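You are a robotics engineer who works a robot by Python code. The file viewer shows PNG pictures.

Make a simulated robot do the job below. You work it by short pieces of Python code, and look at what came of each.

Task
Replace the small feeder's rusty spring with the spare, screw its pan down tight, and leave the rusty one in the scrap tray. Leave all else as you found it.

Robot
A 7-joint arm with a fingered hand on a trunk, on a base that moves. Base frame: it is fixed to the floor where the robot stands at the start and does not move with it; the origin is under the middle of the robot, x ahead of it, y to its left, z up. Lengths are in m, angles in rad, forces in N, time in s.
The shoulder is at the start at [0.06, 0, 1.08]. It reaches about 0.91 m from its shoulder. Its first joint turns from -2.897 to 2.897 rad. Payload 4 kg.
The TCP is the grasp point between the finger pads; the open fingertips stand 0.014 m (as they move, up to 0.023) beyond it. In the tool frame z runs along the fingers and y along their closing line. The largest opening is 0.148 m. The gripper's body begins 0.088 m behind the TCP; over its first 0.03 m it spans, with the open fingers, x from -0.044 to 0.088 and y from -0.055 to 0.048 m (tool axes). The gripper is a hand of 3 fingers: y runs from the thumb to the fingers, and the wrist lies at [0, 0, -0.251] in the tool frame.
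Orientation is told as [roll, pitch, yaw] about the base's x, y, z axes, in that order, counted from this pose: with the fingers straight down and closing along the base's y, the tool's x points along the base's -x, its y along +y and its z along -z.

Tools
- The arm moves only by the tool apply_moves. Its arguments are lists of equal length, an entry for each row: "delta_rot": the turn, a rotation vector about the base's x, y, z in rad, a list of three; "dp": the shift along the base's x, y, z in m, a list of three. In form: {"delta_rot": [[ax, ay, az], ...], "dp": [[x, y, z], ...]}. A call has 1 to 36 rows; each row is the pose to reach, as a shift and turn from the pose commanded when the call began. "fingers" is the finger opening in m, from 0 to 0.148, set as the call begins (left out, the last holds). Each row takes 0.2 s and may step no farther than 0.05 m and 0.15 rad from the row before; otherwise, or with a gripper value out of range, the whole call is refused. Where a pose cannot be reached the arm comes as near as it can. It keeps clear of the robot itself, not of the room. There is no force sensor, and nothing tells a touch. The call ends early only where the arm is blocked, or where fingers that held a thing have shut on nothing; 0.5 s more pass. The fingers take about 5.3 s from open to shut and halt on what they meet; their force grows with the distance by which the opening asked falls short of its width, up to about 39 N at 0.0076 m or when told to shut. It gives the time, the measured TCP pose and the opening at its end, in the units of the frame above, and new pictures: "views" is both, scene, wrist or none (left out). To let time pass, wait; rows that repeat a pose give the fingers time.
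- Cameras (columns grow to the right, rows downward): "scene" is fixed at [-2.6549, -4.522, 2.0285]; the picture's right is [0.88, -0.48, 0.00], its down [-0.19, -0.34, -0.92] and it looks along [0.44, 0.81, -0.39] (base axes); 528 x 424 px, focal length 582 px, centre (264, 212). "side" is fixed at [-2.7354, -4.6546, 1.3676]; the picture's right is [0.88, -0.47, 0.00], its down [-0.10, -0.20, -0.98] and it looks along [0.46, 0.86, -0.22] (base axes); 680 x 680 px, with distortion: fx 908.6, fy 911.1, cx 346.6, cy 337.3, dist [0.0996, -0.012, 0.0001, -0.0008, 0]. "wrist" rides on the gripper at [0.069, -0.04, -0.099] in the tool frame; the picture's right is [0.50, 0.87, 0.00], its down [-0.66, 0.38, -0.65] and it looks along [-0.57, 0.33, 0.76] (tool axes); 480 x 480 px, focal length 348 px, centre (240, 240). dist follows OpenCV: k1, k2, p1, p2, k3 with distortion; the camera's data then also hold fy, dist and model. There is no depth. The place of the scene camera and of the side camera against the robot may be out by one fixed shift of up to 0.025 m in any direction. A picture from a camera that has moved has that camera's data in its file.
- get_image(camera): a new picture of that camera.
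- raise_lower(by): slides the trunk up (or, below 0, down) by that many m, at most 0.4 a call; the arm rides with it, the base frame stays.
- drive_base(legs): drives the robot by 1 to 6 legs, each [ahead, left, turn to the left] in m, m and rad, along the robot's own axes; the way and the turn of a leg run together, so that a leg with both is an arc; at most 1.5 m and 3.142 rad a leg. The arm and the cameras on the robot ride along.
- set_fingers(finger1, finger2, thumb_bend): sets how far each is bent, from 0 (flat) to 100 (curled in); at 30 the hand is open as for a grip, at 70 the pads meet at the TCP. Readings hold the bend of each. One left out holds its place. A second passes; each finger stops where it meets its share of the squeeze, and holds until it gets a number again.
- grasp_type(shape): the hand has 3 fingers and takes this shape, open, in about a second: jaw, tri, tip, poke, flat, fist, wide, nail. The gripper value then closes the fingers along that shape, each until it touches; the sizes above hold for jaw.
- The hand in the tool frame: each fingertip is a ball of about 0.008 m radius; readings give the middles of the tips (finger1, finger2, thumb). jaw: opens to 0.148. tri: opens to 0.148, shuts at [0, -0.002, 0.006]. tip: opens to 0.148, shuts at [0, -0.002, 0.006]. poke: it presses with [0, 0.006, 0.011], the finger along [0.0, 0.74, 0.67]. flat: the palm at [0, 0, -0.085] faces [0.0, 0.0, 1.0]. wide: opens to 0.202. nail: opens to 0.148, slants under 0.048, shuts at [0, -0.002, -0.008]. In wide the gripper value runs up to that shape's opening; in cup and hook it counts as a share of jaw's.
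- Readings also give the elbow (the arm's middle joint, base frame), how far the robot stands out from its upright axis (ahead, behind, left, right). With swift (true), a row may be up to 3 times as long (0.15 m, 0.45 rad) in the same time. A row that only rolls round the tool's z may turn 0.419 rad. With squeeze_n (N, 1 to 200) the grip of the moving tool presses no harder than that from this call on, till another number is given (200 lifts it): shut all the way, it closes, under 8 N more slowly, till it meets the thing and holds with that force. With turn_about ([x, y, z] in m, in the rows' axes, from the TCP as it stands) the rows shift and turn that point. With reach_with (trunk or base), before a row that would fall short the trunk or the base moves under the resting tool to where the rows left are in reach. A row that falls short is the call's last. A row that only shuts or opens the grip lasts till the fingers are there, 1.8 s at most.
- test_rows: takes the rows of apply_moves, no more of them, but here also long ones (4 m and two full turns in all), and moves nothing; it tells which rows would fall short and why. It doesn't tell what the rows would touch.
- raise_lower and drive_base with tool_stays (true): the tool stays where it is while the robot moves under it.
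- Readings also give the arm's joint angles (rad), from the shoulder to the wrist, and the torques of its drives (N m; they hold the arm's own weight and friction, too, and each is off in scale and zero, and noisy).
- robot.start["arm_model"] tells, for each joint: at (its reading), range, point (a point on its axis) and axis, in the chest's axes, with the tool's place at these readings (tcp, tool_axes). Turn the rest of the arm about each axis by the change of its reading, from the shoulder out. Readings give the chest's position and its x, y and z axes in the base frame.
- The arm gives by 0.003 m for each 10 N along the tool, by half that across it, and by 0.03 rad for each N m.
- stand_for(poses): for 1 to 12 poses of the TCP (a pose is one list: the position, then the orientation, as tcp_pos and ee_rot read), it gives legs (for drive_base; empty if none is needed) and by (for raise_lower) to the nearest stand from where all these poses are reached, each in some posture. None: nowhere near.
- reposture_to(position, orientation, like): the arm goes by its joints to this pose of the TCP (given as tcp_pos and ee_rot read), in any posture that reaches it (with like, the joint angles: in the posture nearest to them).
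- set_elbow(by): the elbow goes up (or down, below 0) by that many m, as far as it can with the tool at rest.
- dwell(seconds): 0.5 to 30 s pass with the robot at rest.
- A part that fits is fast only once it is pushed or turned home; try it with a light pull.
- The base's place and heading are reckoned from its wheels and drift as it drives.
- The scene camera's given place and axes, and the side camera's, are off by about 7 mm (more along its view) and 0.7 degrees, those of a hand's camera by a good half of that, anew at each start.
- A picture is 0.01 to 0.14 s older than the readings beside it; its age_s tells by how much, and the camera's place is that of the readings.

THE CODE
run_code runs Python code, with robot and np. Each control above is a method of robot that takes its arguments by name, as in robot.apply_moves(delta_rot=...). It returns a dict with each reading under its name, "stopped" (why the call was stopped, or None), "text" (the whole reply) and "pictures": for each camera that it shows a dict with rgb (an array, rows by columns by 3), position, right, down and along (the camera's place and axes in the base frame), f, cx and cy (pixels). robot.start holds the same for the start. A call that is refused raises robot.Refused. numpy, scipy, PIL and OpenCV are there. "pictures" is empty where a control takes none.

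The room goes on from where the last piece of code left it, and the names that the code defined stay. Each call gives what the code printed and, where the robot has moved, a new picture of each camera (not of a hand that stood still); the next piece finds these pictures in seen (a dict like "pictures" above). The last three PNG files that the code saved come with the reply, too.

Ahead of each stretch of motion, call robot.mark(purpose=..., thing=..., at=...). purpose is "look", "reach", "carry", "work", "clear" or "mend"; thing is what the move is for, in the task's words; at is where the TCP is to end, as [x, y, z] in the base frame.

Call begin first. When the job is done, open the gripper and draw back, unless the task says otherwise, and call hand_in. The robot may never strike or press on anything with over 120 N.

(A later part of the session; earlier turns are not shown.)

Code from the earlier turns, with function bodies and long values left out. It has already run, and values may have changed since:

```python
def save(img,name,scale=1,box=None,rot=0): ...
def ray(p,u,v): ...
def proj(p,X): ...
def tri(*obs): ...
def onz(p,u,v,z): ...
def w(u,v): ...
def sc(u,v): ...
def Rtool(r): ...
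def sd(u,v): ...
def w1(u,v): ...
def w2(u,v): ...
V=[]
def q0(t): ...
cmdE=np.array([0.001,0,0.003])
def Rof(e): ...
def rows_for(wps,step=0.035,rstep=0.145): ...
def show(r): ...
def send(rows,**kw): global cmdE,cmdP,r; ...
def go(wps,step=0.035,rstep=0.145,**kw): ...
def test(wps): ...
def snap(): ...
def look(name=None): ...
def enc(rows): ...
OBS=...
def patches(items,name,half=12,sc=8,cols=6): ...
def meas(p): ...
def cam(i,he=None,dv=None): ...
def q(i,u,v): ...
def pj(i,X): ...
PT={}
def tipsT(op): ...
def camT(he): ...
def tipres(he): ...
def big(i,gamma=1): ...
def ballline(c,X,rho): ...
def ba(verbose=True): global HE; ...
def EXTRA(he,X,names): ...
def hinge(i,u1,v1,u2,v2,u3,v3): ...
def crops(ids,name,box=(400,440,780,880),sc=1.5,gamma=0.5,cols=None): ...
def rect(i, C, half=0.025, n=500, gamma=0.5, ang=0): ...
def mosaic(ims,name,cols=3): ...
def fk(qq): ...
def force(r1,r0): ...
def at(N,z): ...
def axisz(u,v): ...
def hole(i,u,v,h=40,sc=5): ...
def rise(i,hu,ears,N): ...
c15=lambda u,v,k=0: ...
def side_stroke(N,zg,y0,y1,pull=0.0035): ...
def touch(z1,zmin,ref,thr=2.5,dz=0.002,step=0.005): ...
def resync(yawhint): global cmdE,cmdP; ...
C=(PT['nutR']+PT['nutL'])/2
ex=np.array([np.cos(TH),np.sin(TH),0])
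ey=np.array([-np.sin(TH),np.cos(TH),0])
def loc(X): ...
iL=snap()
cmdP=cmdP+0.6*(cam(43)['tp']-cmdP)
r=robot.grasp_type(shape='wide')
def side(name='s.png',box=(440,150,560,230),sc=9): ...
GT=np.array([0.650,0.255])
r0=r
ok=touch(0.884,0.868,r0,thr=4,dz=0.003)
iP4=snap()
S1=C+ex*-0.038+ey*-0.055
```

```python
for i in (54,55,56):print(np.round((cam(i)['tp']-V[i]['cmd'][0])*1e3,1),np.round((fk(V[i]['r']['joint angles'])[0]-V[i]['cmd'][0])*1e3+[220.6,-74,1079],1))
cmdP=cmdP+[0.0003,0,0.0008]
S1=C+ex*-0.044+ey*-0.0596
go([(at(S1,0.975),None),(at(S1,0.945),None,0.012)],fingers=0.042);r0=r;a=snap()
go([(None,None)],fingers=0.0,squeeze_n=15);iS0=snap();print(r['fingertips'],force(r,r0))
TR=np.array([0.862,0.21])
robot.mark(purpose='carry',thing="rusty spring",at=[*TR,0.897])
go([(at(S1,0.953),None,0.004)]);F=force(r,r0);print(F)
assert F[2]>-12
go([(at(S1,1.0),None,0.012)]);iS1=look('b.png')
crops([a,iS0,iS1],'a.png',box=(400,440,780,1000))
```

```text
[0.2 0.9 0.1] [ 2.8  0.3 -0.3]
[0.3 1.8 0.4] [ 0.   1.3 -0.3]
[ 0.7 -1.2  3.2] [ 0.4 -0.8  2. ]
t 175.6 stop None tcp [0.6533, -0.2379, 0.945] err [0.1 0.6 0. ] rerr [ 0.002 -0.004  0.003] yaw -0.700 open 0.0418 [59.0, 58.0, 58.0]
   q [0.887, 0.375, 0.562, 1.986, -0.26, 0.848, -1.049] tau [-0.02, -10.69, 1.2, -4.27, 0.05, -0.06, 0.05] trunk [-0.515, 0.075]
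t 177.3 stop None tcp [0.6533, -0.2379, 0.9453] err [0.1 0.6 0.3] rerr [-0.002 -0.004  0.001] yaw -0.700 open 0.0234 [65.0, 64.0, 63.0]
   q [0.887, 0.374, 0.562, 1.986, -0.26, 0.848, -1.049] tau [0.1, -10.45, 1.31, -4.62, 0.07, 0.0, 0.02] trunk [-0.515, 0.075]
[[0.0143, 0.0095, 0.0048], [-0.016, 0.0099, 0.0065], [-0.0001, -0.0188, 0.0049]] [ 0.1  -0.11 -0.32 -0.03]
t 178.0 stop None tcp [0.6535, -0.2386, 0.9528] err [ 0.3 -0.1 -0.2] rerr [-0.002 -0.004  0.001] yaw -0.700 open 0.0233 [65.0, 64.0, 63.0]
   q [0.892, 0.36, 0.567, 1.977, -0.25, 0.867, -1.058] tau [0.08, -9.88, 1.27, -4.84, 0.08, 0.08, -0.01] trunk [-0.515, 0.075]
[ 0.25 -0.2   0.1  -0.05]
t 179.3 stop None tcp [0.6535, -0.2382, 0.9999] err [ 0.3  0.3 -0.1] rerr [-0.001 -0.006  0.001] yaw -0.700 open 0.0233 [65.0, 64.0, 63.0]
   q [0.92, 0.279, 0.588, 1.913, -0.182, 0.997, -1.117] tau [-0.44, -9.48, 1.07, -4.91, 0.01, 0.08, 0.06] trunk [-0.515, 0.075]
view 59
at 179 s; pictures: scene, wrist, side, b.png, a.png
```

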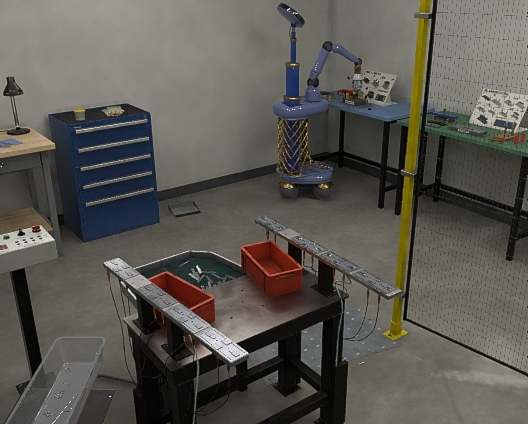

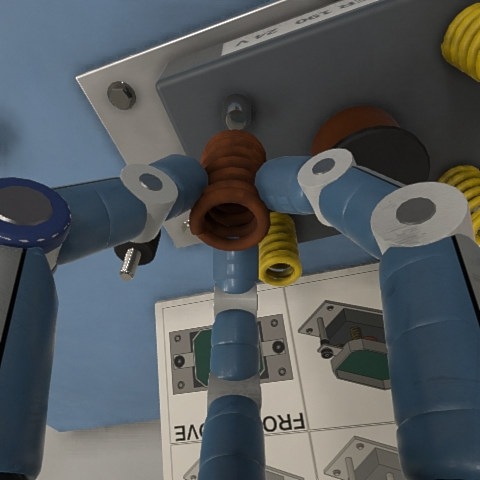

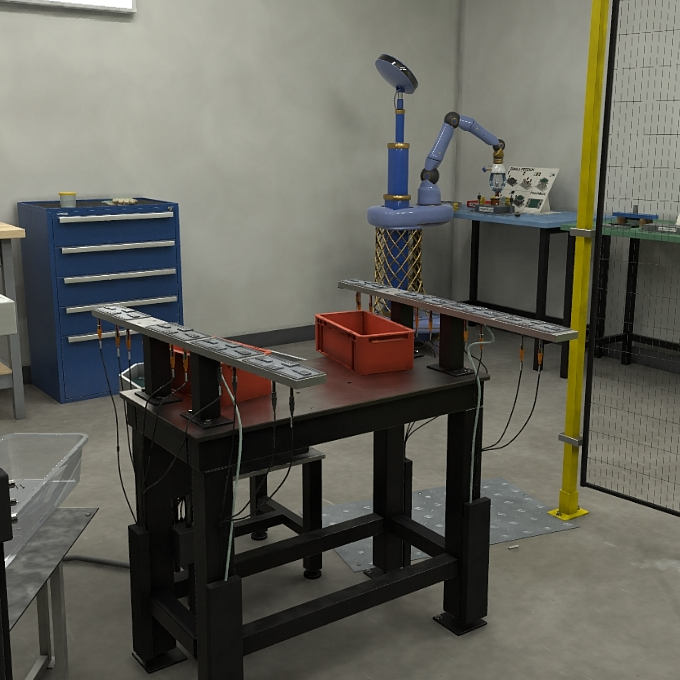

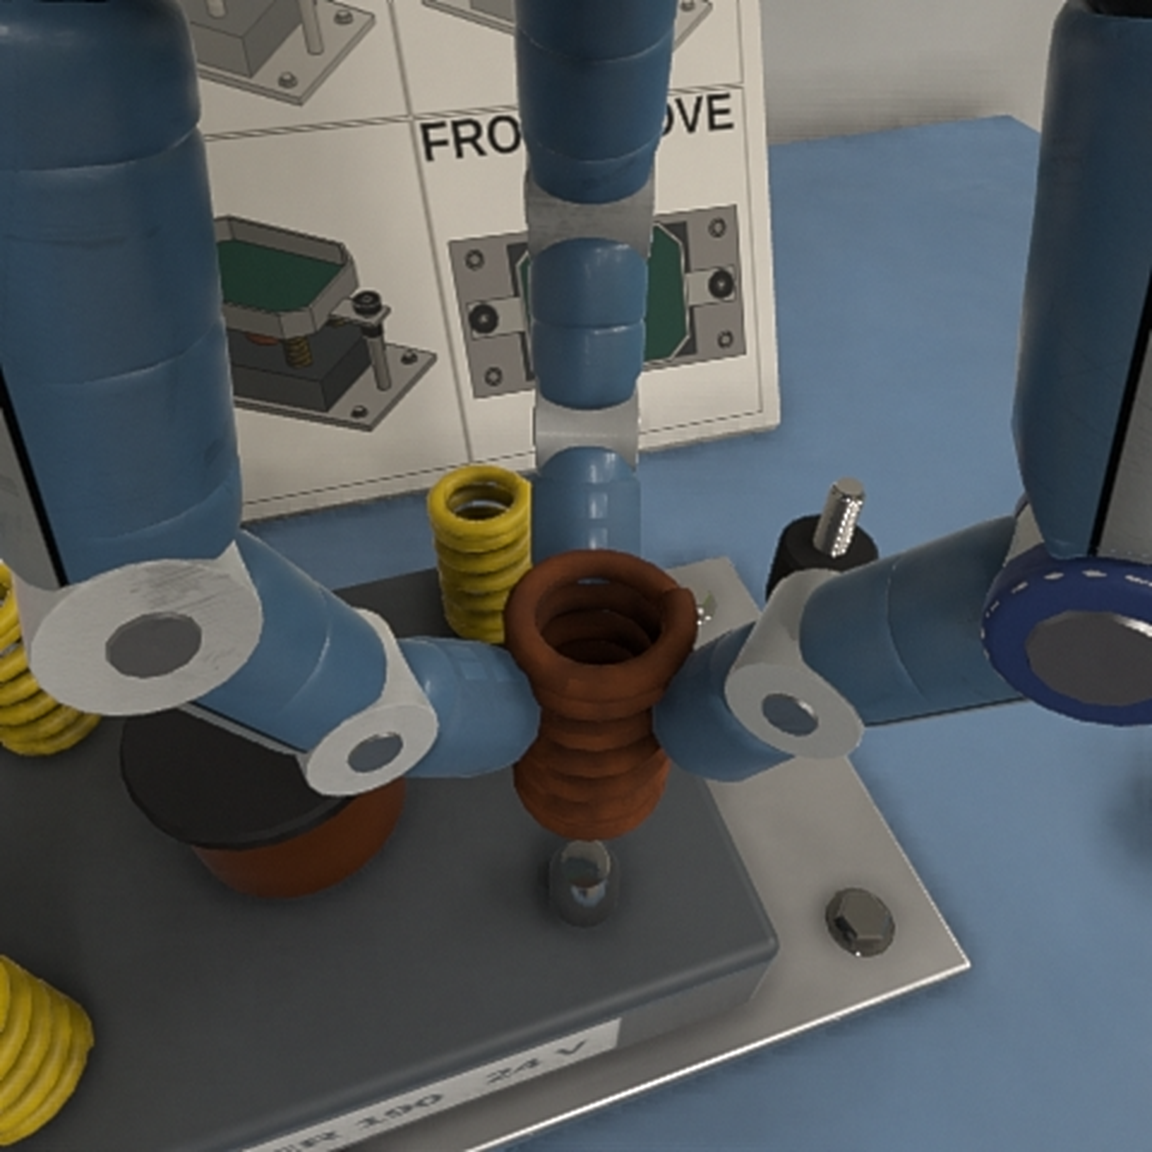

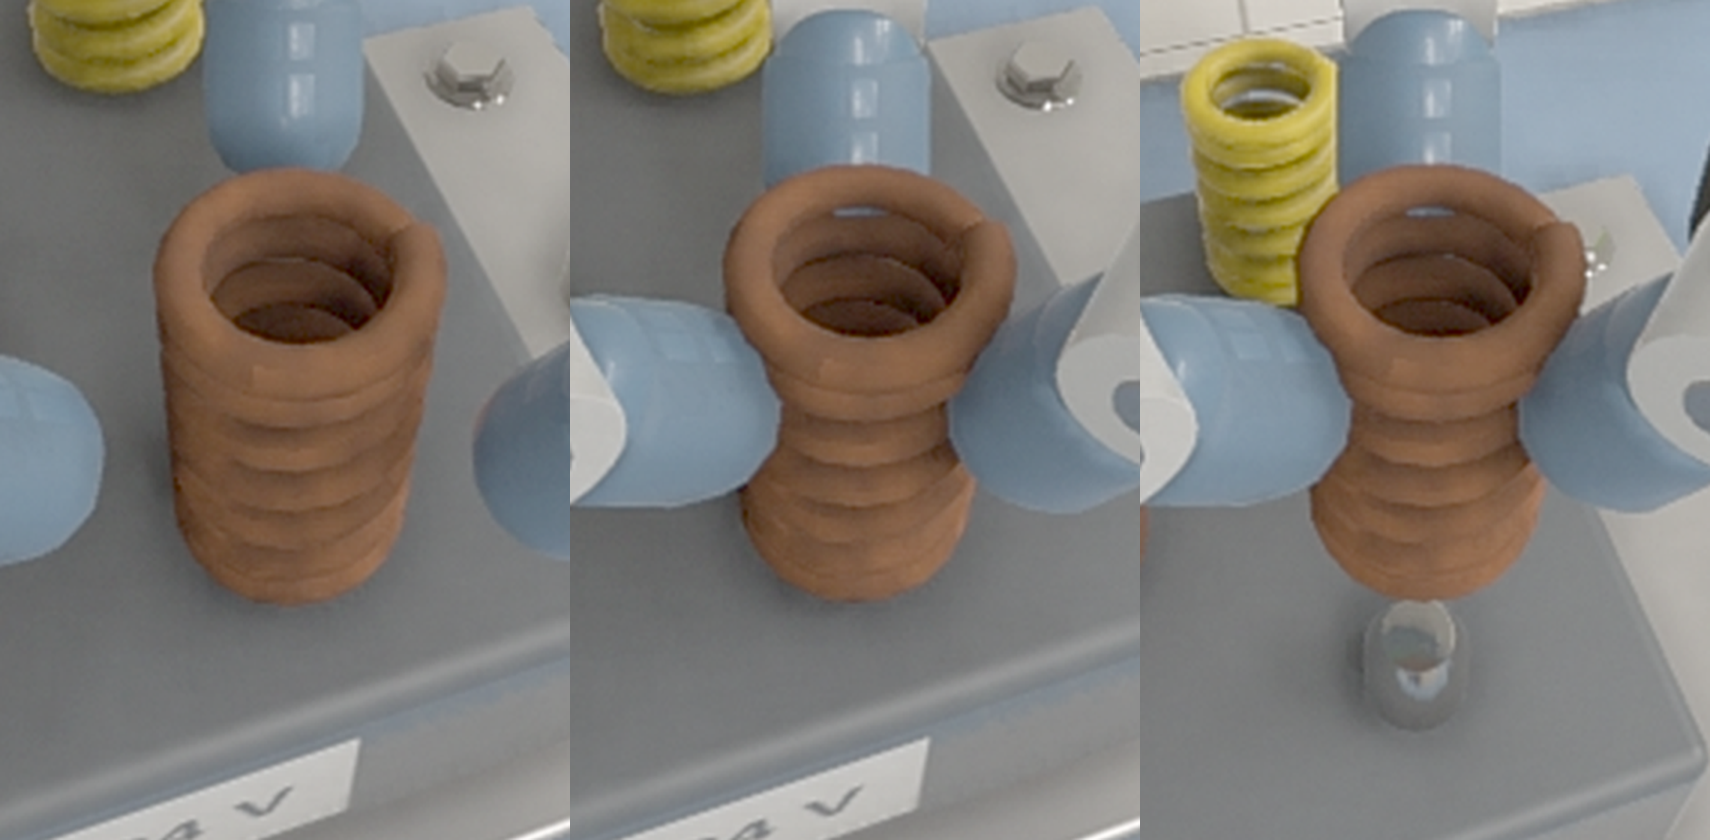

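```python
cs=[onz(*q(54,*uv),0.889) for uv in [(365,281),(125,205),(12,535)]];print(cs,(cs[1]+cs[2])/2)
print(tri(q(54,357,283),q(40,268,446)),tri(q(54,128,209),q(40,365,300)))
print('base top',tri(q(56,803,972),q(59,778,943),q(0,752,505),q(57,*c15(1,1))) if 0 else tri(q(56,799,972),q(59,775,943),q(0,750,503)))
TR=np.array([0.868,0.214]);u=(TR-[0.28,-0.077]);u/=np.linalg.norm(u)
for ln in (0,0.1,0.17,0.25):
    e=[u[1]*ln,-u[0]*ln,-0.3];print(ln,end=' ')
    test([(at(S1,1.04),None),([0.76,0.04,1.04],[e[0]*.7,e[1]*.7,-0.5]),([*(TR-u*0.012),0.955],e),([*TR,0.893],e)])
```

```text
[array([0.82900578, 0.1438342 , 0.889     ]), array([0.94579481, 0.16130368, 0.889     ]), array([0.80884309, 0.28396857, 0.889     ])] [0.87731895 0.22263613 0.889     ]
(array([0.82560611, 0.14930307, 0.89087462]), [array([-0.9, -1.1]), array([-0. ,  1.1])]) (array([0.94071996, 0.16347397, 0.8905528 ]), [array([0.8, 0.9]), array([-0.1, -0.8])])
base top (array([ 0.63517868, -0.2803185 ,  0.89970449]), [array([-1.1,  1.6]), array([-1.3,  1.4]), array([ 1.4, -0.4])])
0 every row is in reach
fingertips at the last pose, as now bent (base frame): [[0.857, 0.227, 0.887], [0.886, 0.219, 0.887], [0.863, 0.196, 0.887]]
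0.1 every row is in reach
fingertips at the last pose, as now bent (base frame): [[0.857, 0.228, 0.887], [0.887, 0.219, 0.888], [0.863, 0.196, 0.886]]
0.17 every row is in reach
fingertips at the last pose, as now bent (base frame): [[0.857, 0.228, 0.887], [0.887, 0.219, 0.89], [0.864, 0.197, 0.885]]
0.25 every row is in reach
fingertips at the last pose, as now bent (base frame): [[0.858, 0.228, 0.886], [0.887, 0.22, 0.891], [0.864, 0.197, 0.884]]
at 179 s; pictures: scene, wrist, side
```

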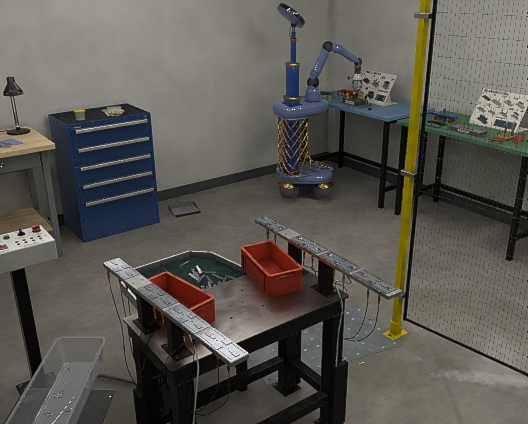

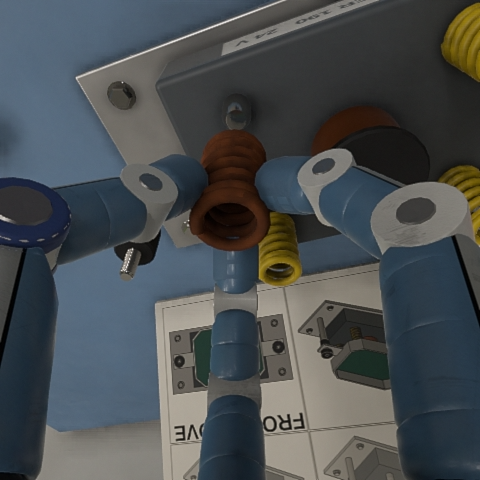

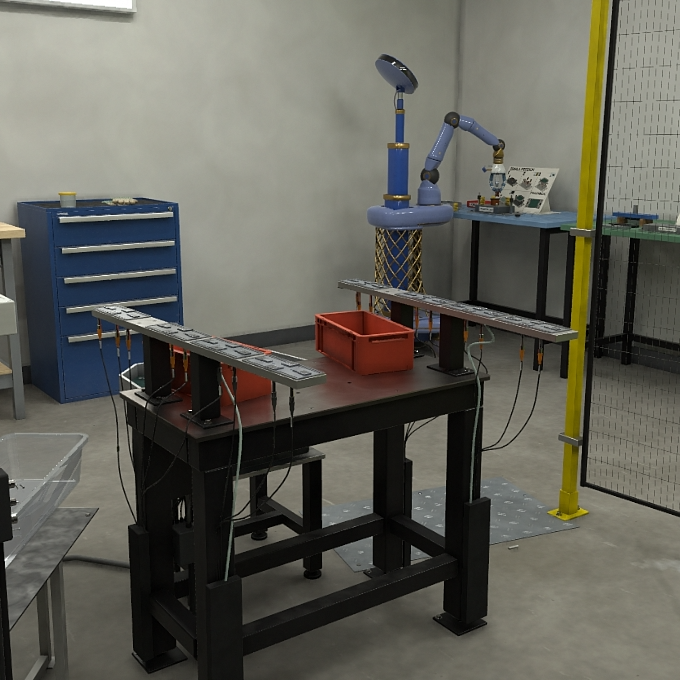

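```python
ln=0.11;eT=[u[1]*ln,-u[0]*ln,-0.3]
go([([0.656,-0.225,1.035],None),([0.75,0.03,1.04],[eT[0]*.7,eT[1]*.7,-0.45]),([*(TR-u*0.03),0.99],eT),([*(TR-u*0.004),0.945],eT),([*TR,0.908],eT,0.015)],step=0.04);r0=r;look('a.png')
ok=touch(0.897,0.888,r0,thr=1.8,dz=0.0025);print(ok);look('b.png')
```

```text
t 183.3 stop None tcp [0.8686, 0.2145, 0.9064] err [ 0.6  0.5 -1.6] rerr [ 0.     0.001 -0.003] yaw -0.300 open 0.0234 [66.0, 64.0, 63.0]
   q [-0.227, 1.107, 0.604, 0.829, -0.578, 1.222, -0.581] tau [0.42, -20.54, 2.69, -4.83, -0.01, -0.2, 0.07] trunk [-0.515, 0.075]
view 60
t 184.4 stop None tcp [0.8679, 0.2146, 0.8985] err [-0.1  0.6  1.5] rerr [ 0.    -0.003 -0.003] yaw -0.300 open 0.0234 [65.0, 64.0, 63.0]
   q [-0.225, 1.114, 0.6, 0.841, -0.581, 1.201, -0.578] tau [-0.19, -16.67, 1.85, -3.83, 0.01, 0.17, 0.01] trunk [-0.515, 0.075]
F [ 0.62  0.37  5.19 -0.06]
True
view 61
at 184 s; pictures: scene, wrist, side, a.png, b.png
```

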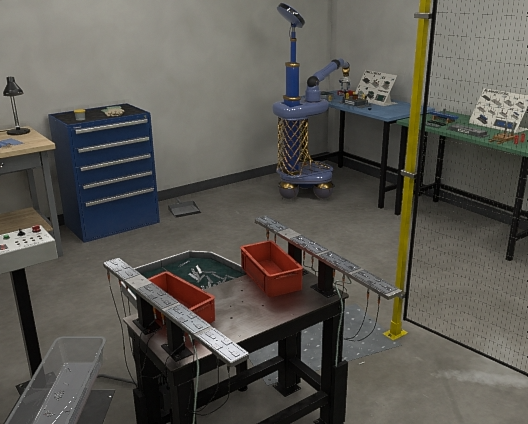

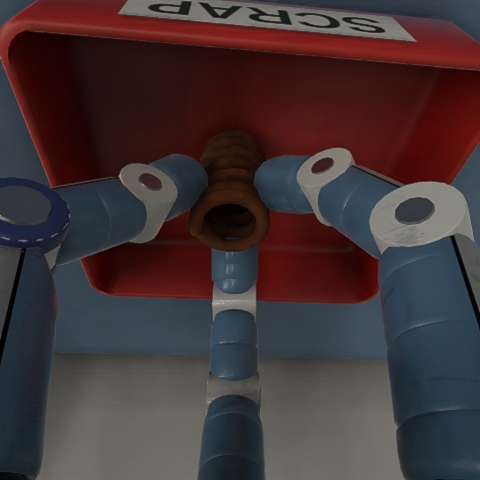

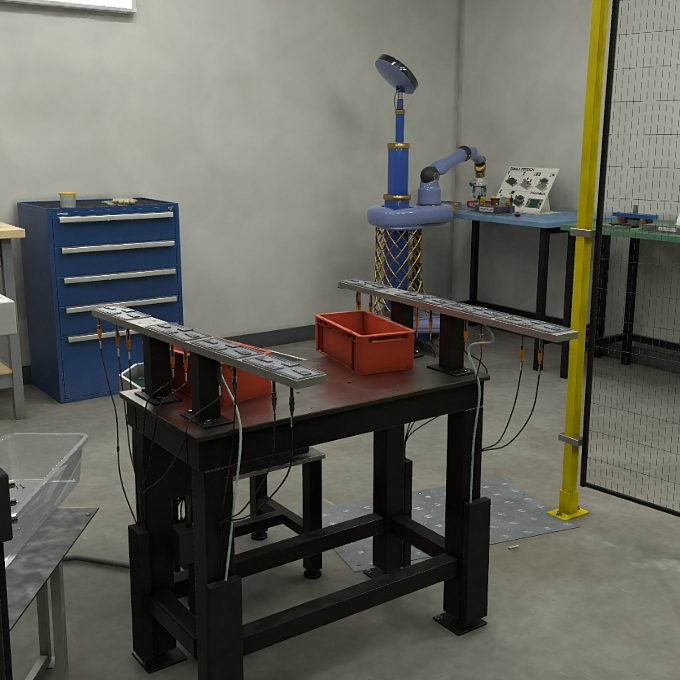

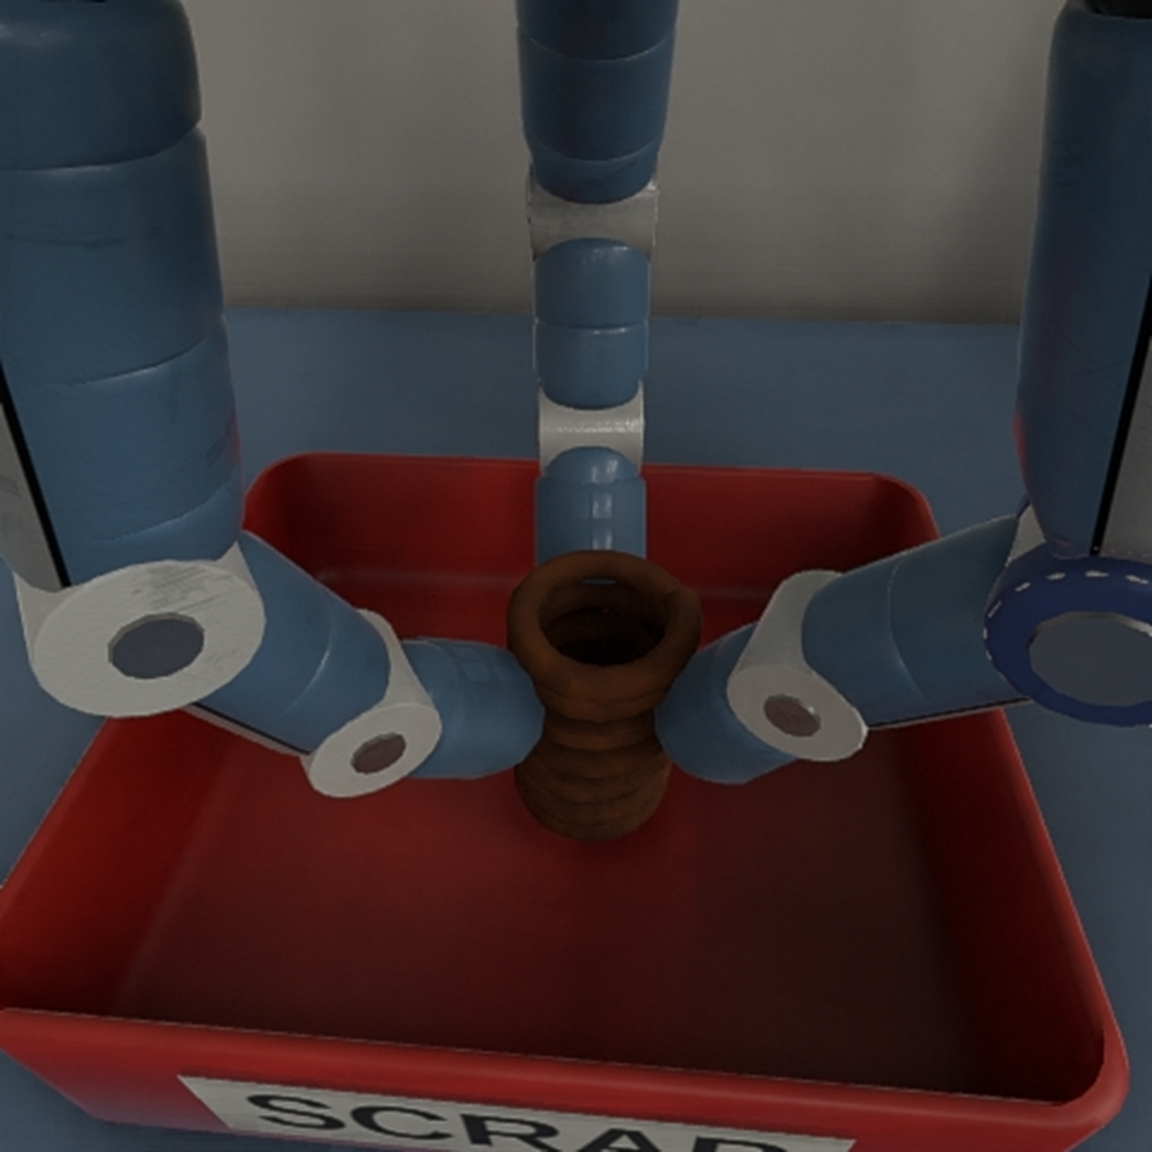

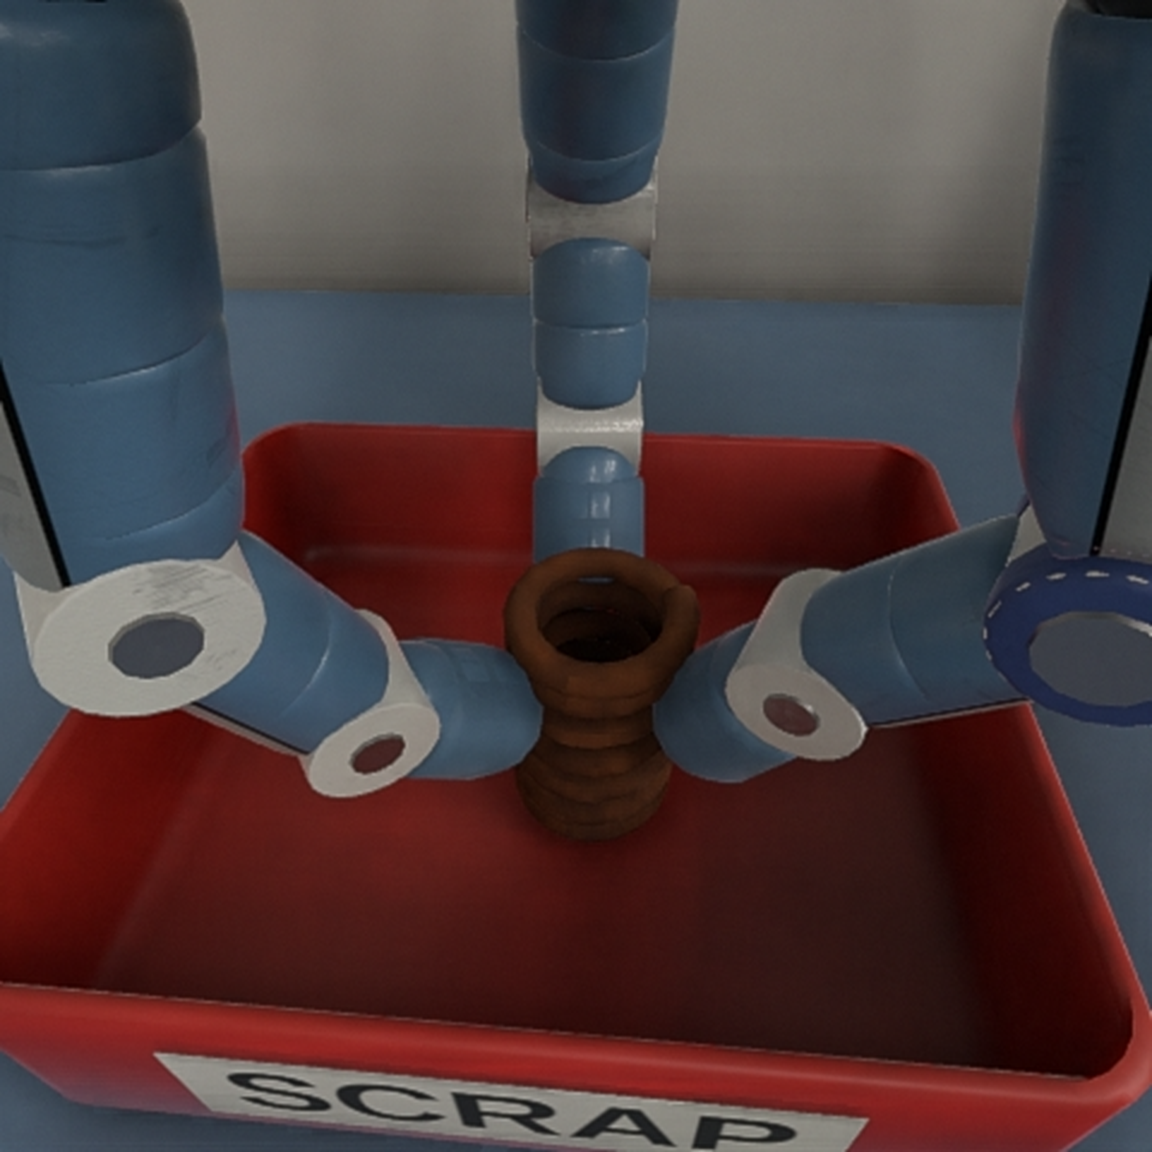

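```python
robot.mark(purpose='clear',thing="rusty spring",at=[*(TR-u*0.002),0.945])
go([([*TR,0.899],None),(None,None),(None,None),(None,None),([*(TR-u*0.002),0.945],None,0.016)],fingers=0.046);look('a.png')
SP=np.array([0.580,0.079])
robot.mark(purpose='reach',thing="spare spring",at=[*SP,0.894])
go([([0.80,0.185,0.975],[eT[0]*.7,eT[1]*.7,-0.4]),([0.61,0.093,0.975],[0,0,-0.68]),([*SP,0.945],-0.7)],step=0.04);look('b.png')
```

```text
t 186.3 stop None tcp [0.8667, 0.2115, 0.9431] err [ 0.5 -1.6 -1.9] rerr [-0.001 -0.002 -0.004] yaw -0.300 open 0.0469 [58.0, 57.0, 57.0]
   q [-0.215, 1.072, 0.653, 0.798, -0.599, 1.297, -0.583] tau [-0.37, -19.03, 2.42, -4.54, 0.1, -0.06, -0.01] trunk [-0.515, 0.075]
view 62
t 188.8 stop None tcp [0.5787, 0.0799, 0.9448] err [-1.3  0.9 -0.2] rerr [ 0.001 -0.002 -0.001] yaw -0.700 open 0.0469 [58.0, 57.0, 57.0]
   q [0.241, 0.213, 0.778, 2.232, -0.218, 0.764, -0.18] tau [-0.36, -6.93, 0.98, -4.02, 0.01, -0.03, -0.01] trunk [-0.515, 0.075]
view 63
at 189 s; pictures: scene, wrist, side, a.png, b.png
```

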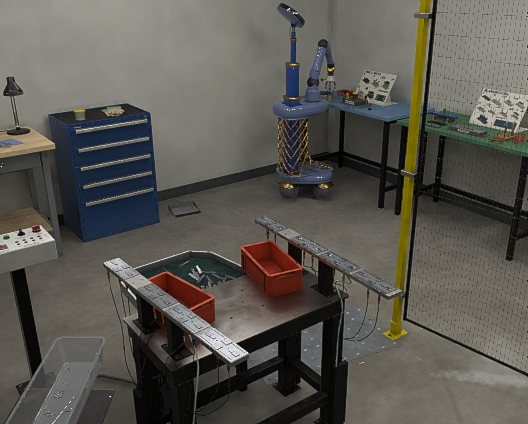

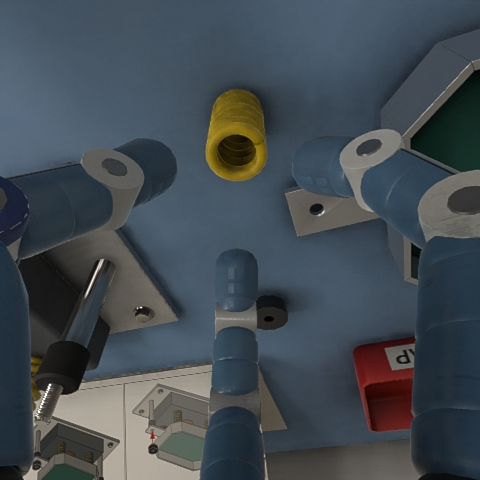

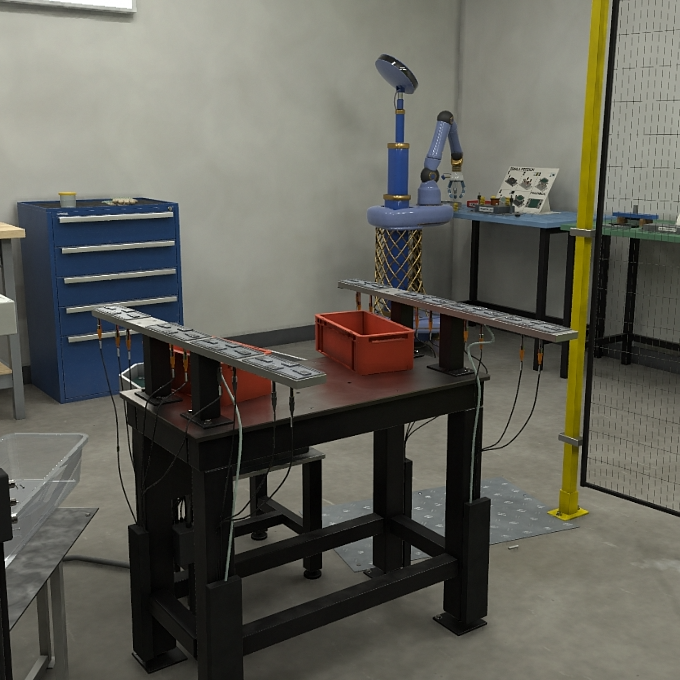

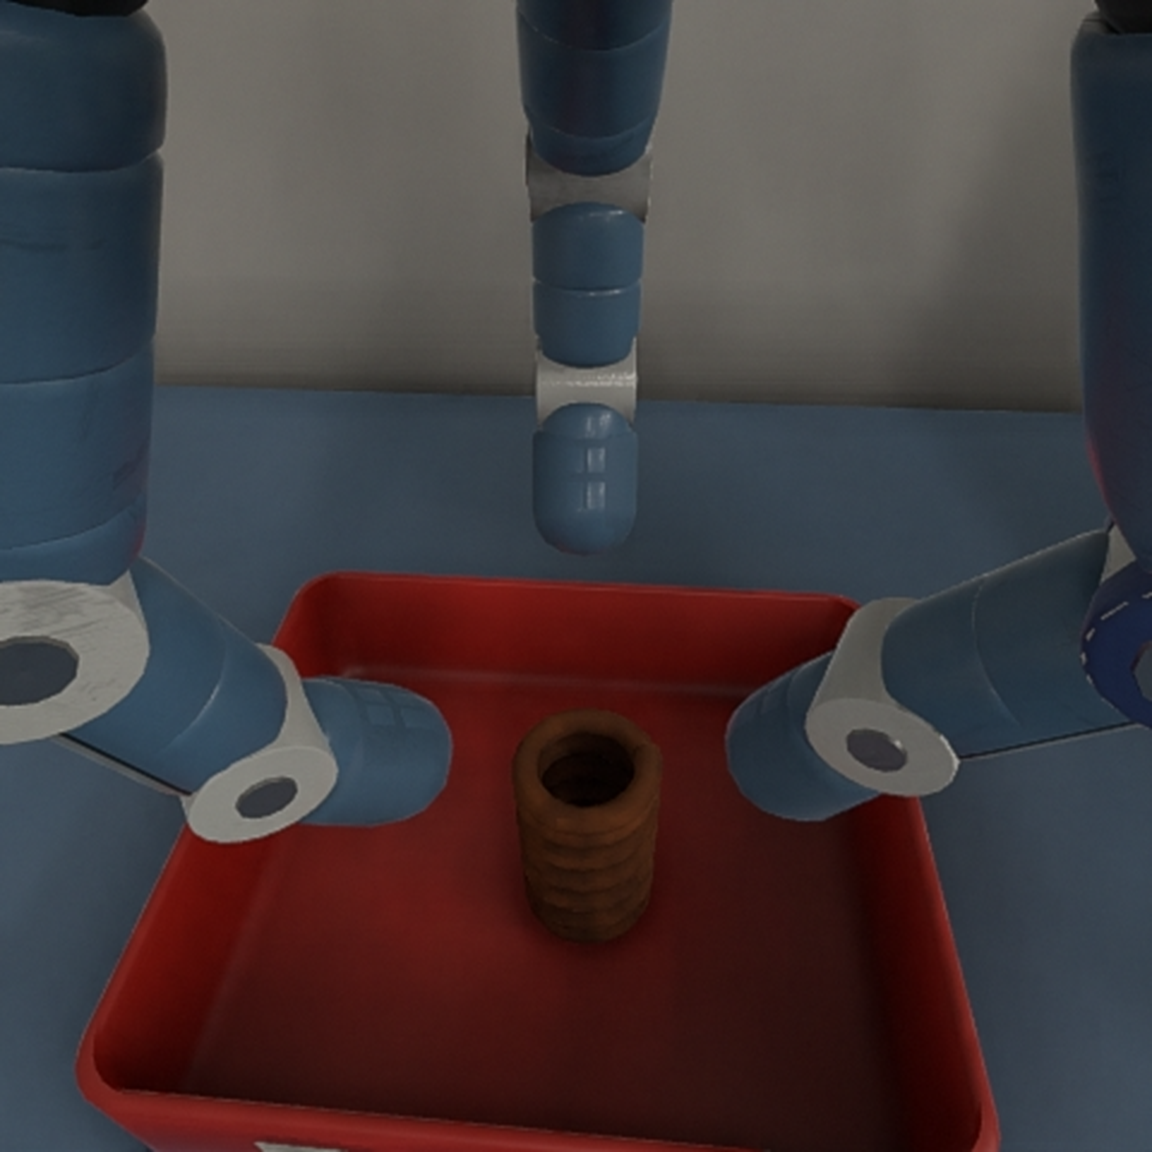

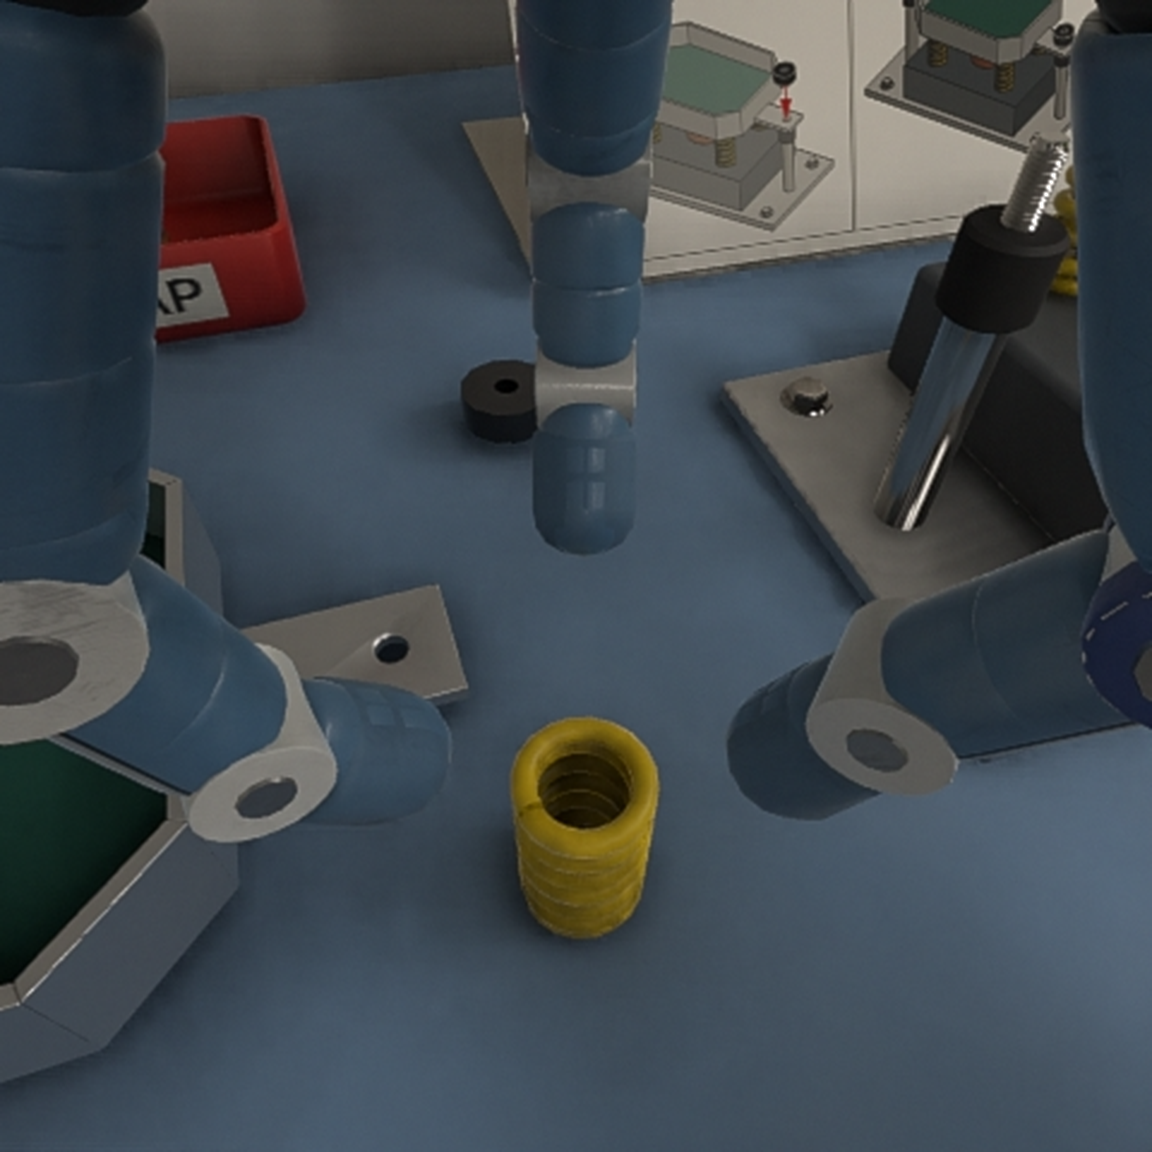

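```python
X,e=tri(q(63,585,788),q(36,681,455));print(X,e,axisz(585,788),cam(63)['tp']-cmdP)
SP2=X[:2]-(cam(63)['tp']-cmdP)[:2];assert np.linalg.norm(SP2-SP)<0.005
go([([*SP2,0.8935],None,0.014)],fingers=0.042)
go([(None,None)],fingers=0.0,squeeze_n=15);a=snap()
robot.mark(purpose='carry',thing="spare spring",at=at(S1,0.945))
go([([*SP2,0.92],None,0.014),([0.584,0.06,1.0],None),([0.595,0.0,1.035],None),([0.645,-0.205,1.03],None),(at(S1,1.0),None,0.025)],step=0.04);b=snap();r0=r
crops([a,b,iS1],'a.png',box=(400,440,780,1000))
```

```text
[0.57870379 0.07976681 0.89675605] [array([-0.2, -0.1]), array([-0.1,  0. ])] [-0.1 -0.1 47.9] [-0.00132237  0.00098638 -0.00026782]
t 190.0 stop None tcp [0.58, 0.0794, 0.8933] err [-0.   0.6 -0.2] rerr [-0.001 -0.002  0.001] yaw -0.700 open 0.0423 [59.0, 59.0, 58.0]
   q [0.14, 0.347, 0.684, 2.276, -0.379, 0.625, -0.038] tau [-0.23, -8.31, 1.04, -3.26, 0.03, -0.08, 0.07] trunk [-0.515, 0.075]
t 191.5 stop None tcp [0.5802, 0.0793, 0.8933] err [ 0.2  0.5 -0.2] rerr [ 0.002 -0.003  0.001] yaw -0.700 open 0.0245 [64.0, 65.0, 63.0]
   q [0.14, 0.347, 0.684, 2.276, -0.379, 0.623, -0.038] tau [0.04, -8.52, 1.29, -3.6, 0.03, 0.0, 0.02] trunk [-0.515, 0.075]
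t 195.0 stop None tcp [0.6536, -0.2388, 0.9994] err [ 0.4 -0.3 -0.6] rerr [ 0.002 -0.001  0.001] yaw -0.700 open 0.0246 [64.0, 65.0, 63.0]
   q [0.78, 0.262, 0.421, 1.909, -0.124, 0.995, -1.171] tau [-0.35, -10.12, 0.58, -4.89, -0.04, -0.06, 0.05] trunk [-0.515, 0.075]
at 195 s; pictures: scene, wrist, side, a.png
```

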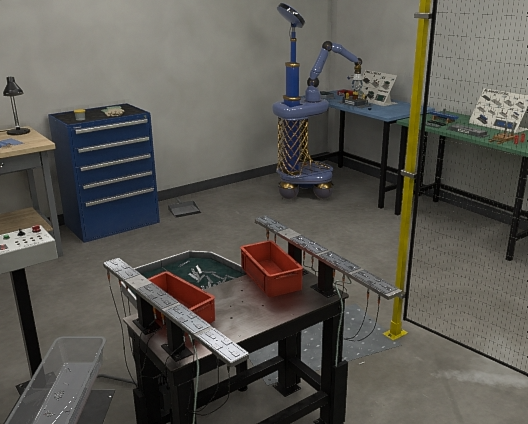

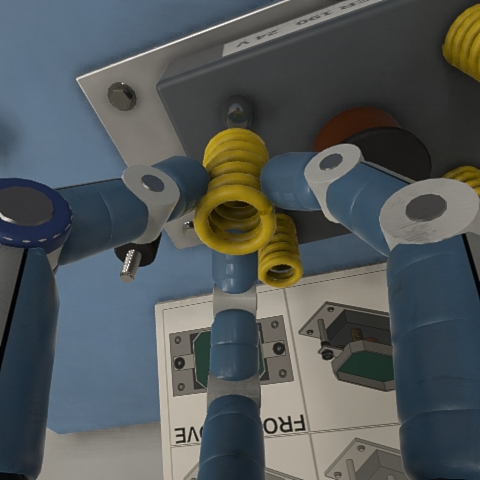

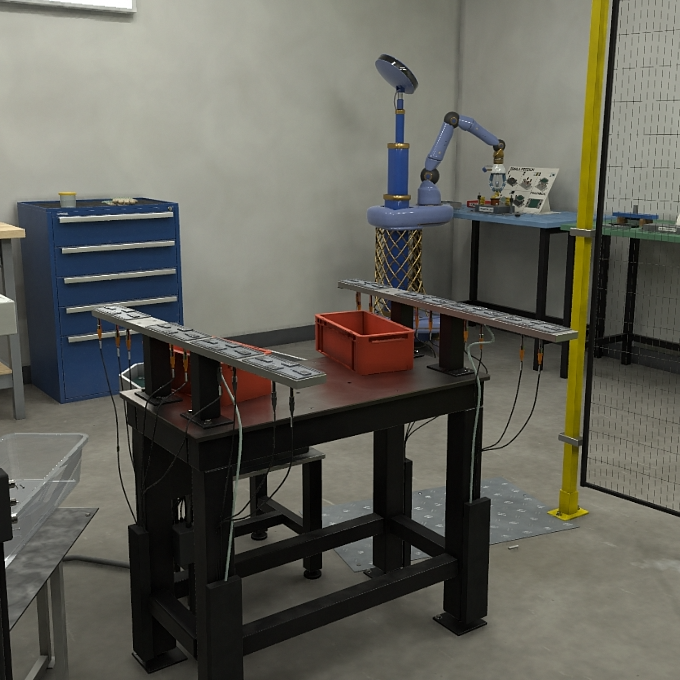

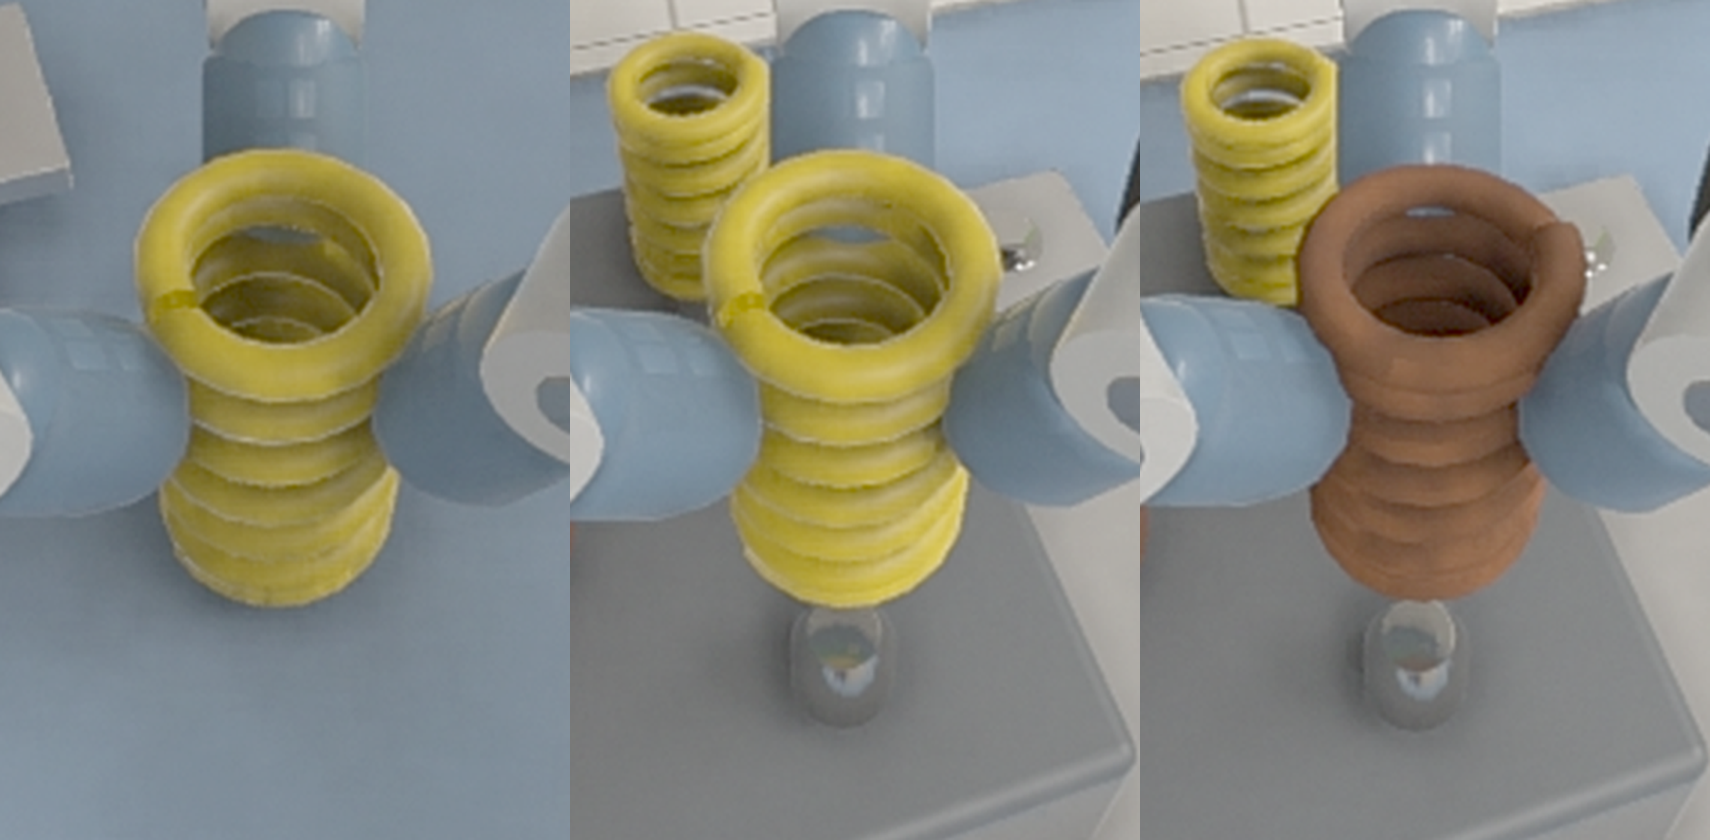

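```python
S2=S1+np.array([0.0004,-0.0004,0])
go([(at(S2,0.972),None,0.012),(at(S2,0.953),None,0.005)]);F=force(r,r0);print(F);a=snap()
assert F[2]<5
ok=touch(0.944,0.938,r,thr=4,dz=0.002);print(ok);b=snap()
crops([a,b,iS0],'a.png',box=(400,440,780,1000))
```

```text
t 196.7 stop None tcp [0.6539, -0.2383, 0.9517] err [ 0.3  0.6 -1.3] rerr [ 0.    -0.001  0.   ] yaw -0.700 open 0.0246 [64.0, 65.0, 63.0]
   q [0.754, 0.339, 0.398, 1.972, -0.168, 0.86, -1.133] tau [-0.03, -10.99, 0.74, -4.52, 0.04, -0.07, 0.01] trunk [-0.515, 0.075]
[ 0.12 -0.33 -1.05 -0.03]
t 197.4 stop None tcp [0.6537, -0.2377, 0.9442] err [0.1 1.2 0.2] rerr [-0.001 -0.003  0.   ] yaw -0.700 open 0.0246 [64.0, 65.0, 63.0]
   q [0.749, 0.353, 0.393, 1.981, -0.176, 0.838, -1.124] tau [-0.08, -11.07, 0.77, -4.39, 0.04, -0.04, 0.03] trunk [-0.515, 0.075]
F [ 0.14 -0.06 -0.07  0.02]
t 197.8 stop None tcp [0.6537, -0.2391, 0.9428] err [ 0.1 -0.2  0.8] rerr [-0.001 -0.003  0.   ] yaw -0.700 open 0.0246 [64.0, 65.0, 63.0]
   q [0.749, 0.356, 0.393, 1.983, -0.178, 0.834, -1.124] tau [0.17, -10.96, 0.85, -4.46, 0.11, 0.03, -0.02] trunk [-0.515, 0.075]
F [ 0.31 -0.36 -0.25 -0.02]
t 198.2 stop None tcp [0.6537, -0.2392, 0.9424] err [ 0.1 -0.3  2.4] rerr [-0.    -0.004  0.002] yaw -0.700 open 0.0249 [64.0, 65.0, 63.0]
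   q [0.747, 0.356, 0.391, 1.983, -0.18, 0.833, -1.122] tau [-0.47, -8.48, 0.32, -3.13, -0.03, -0.13, 0.07] trunk [-0.515, 0.075]
F [-0.26  0.31  6.39  0.05]
True
at 198 s; pictures: scene, wrist, side, a.png
```

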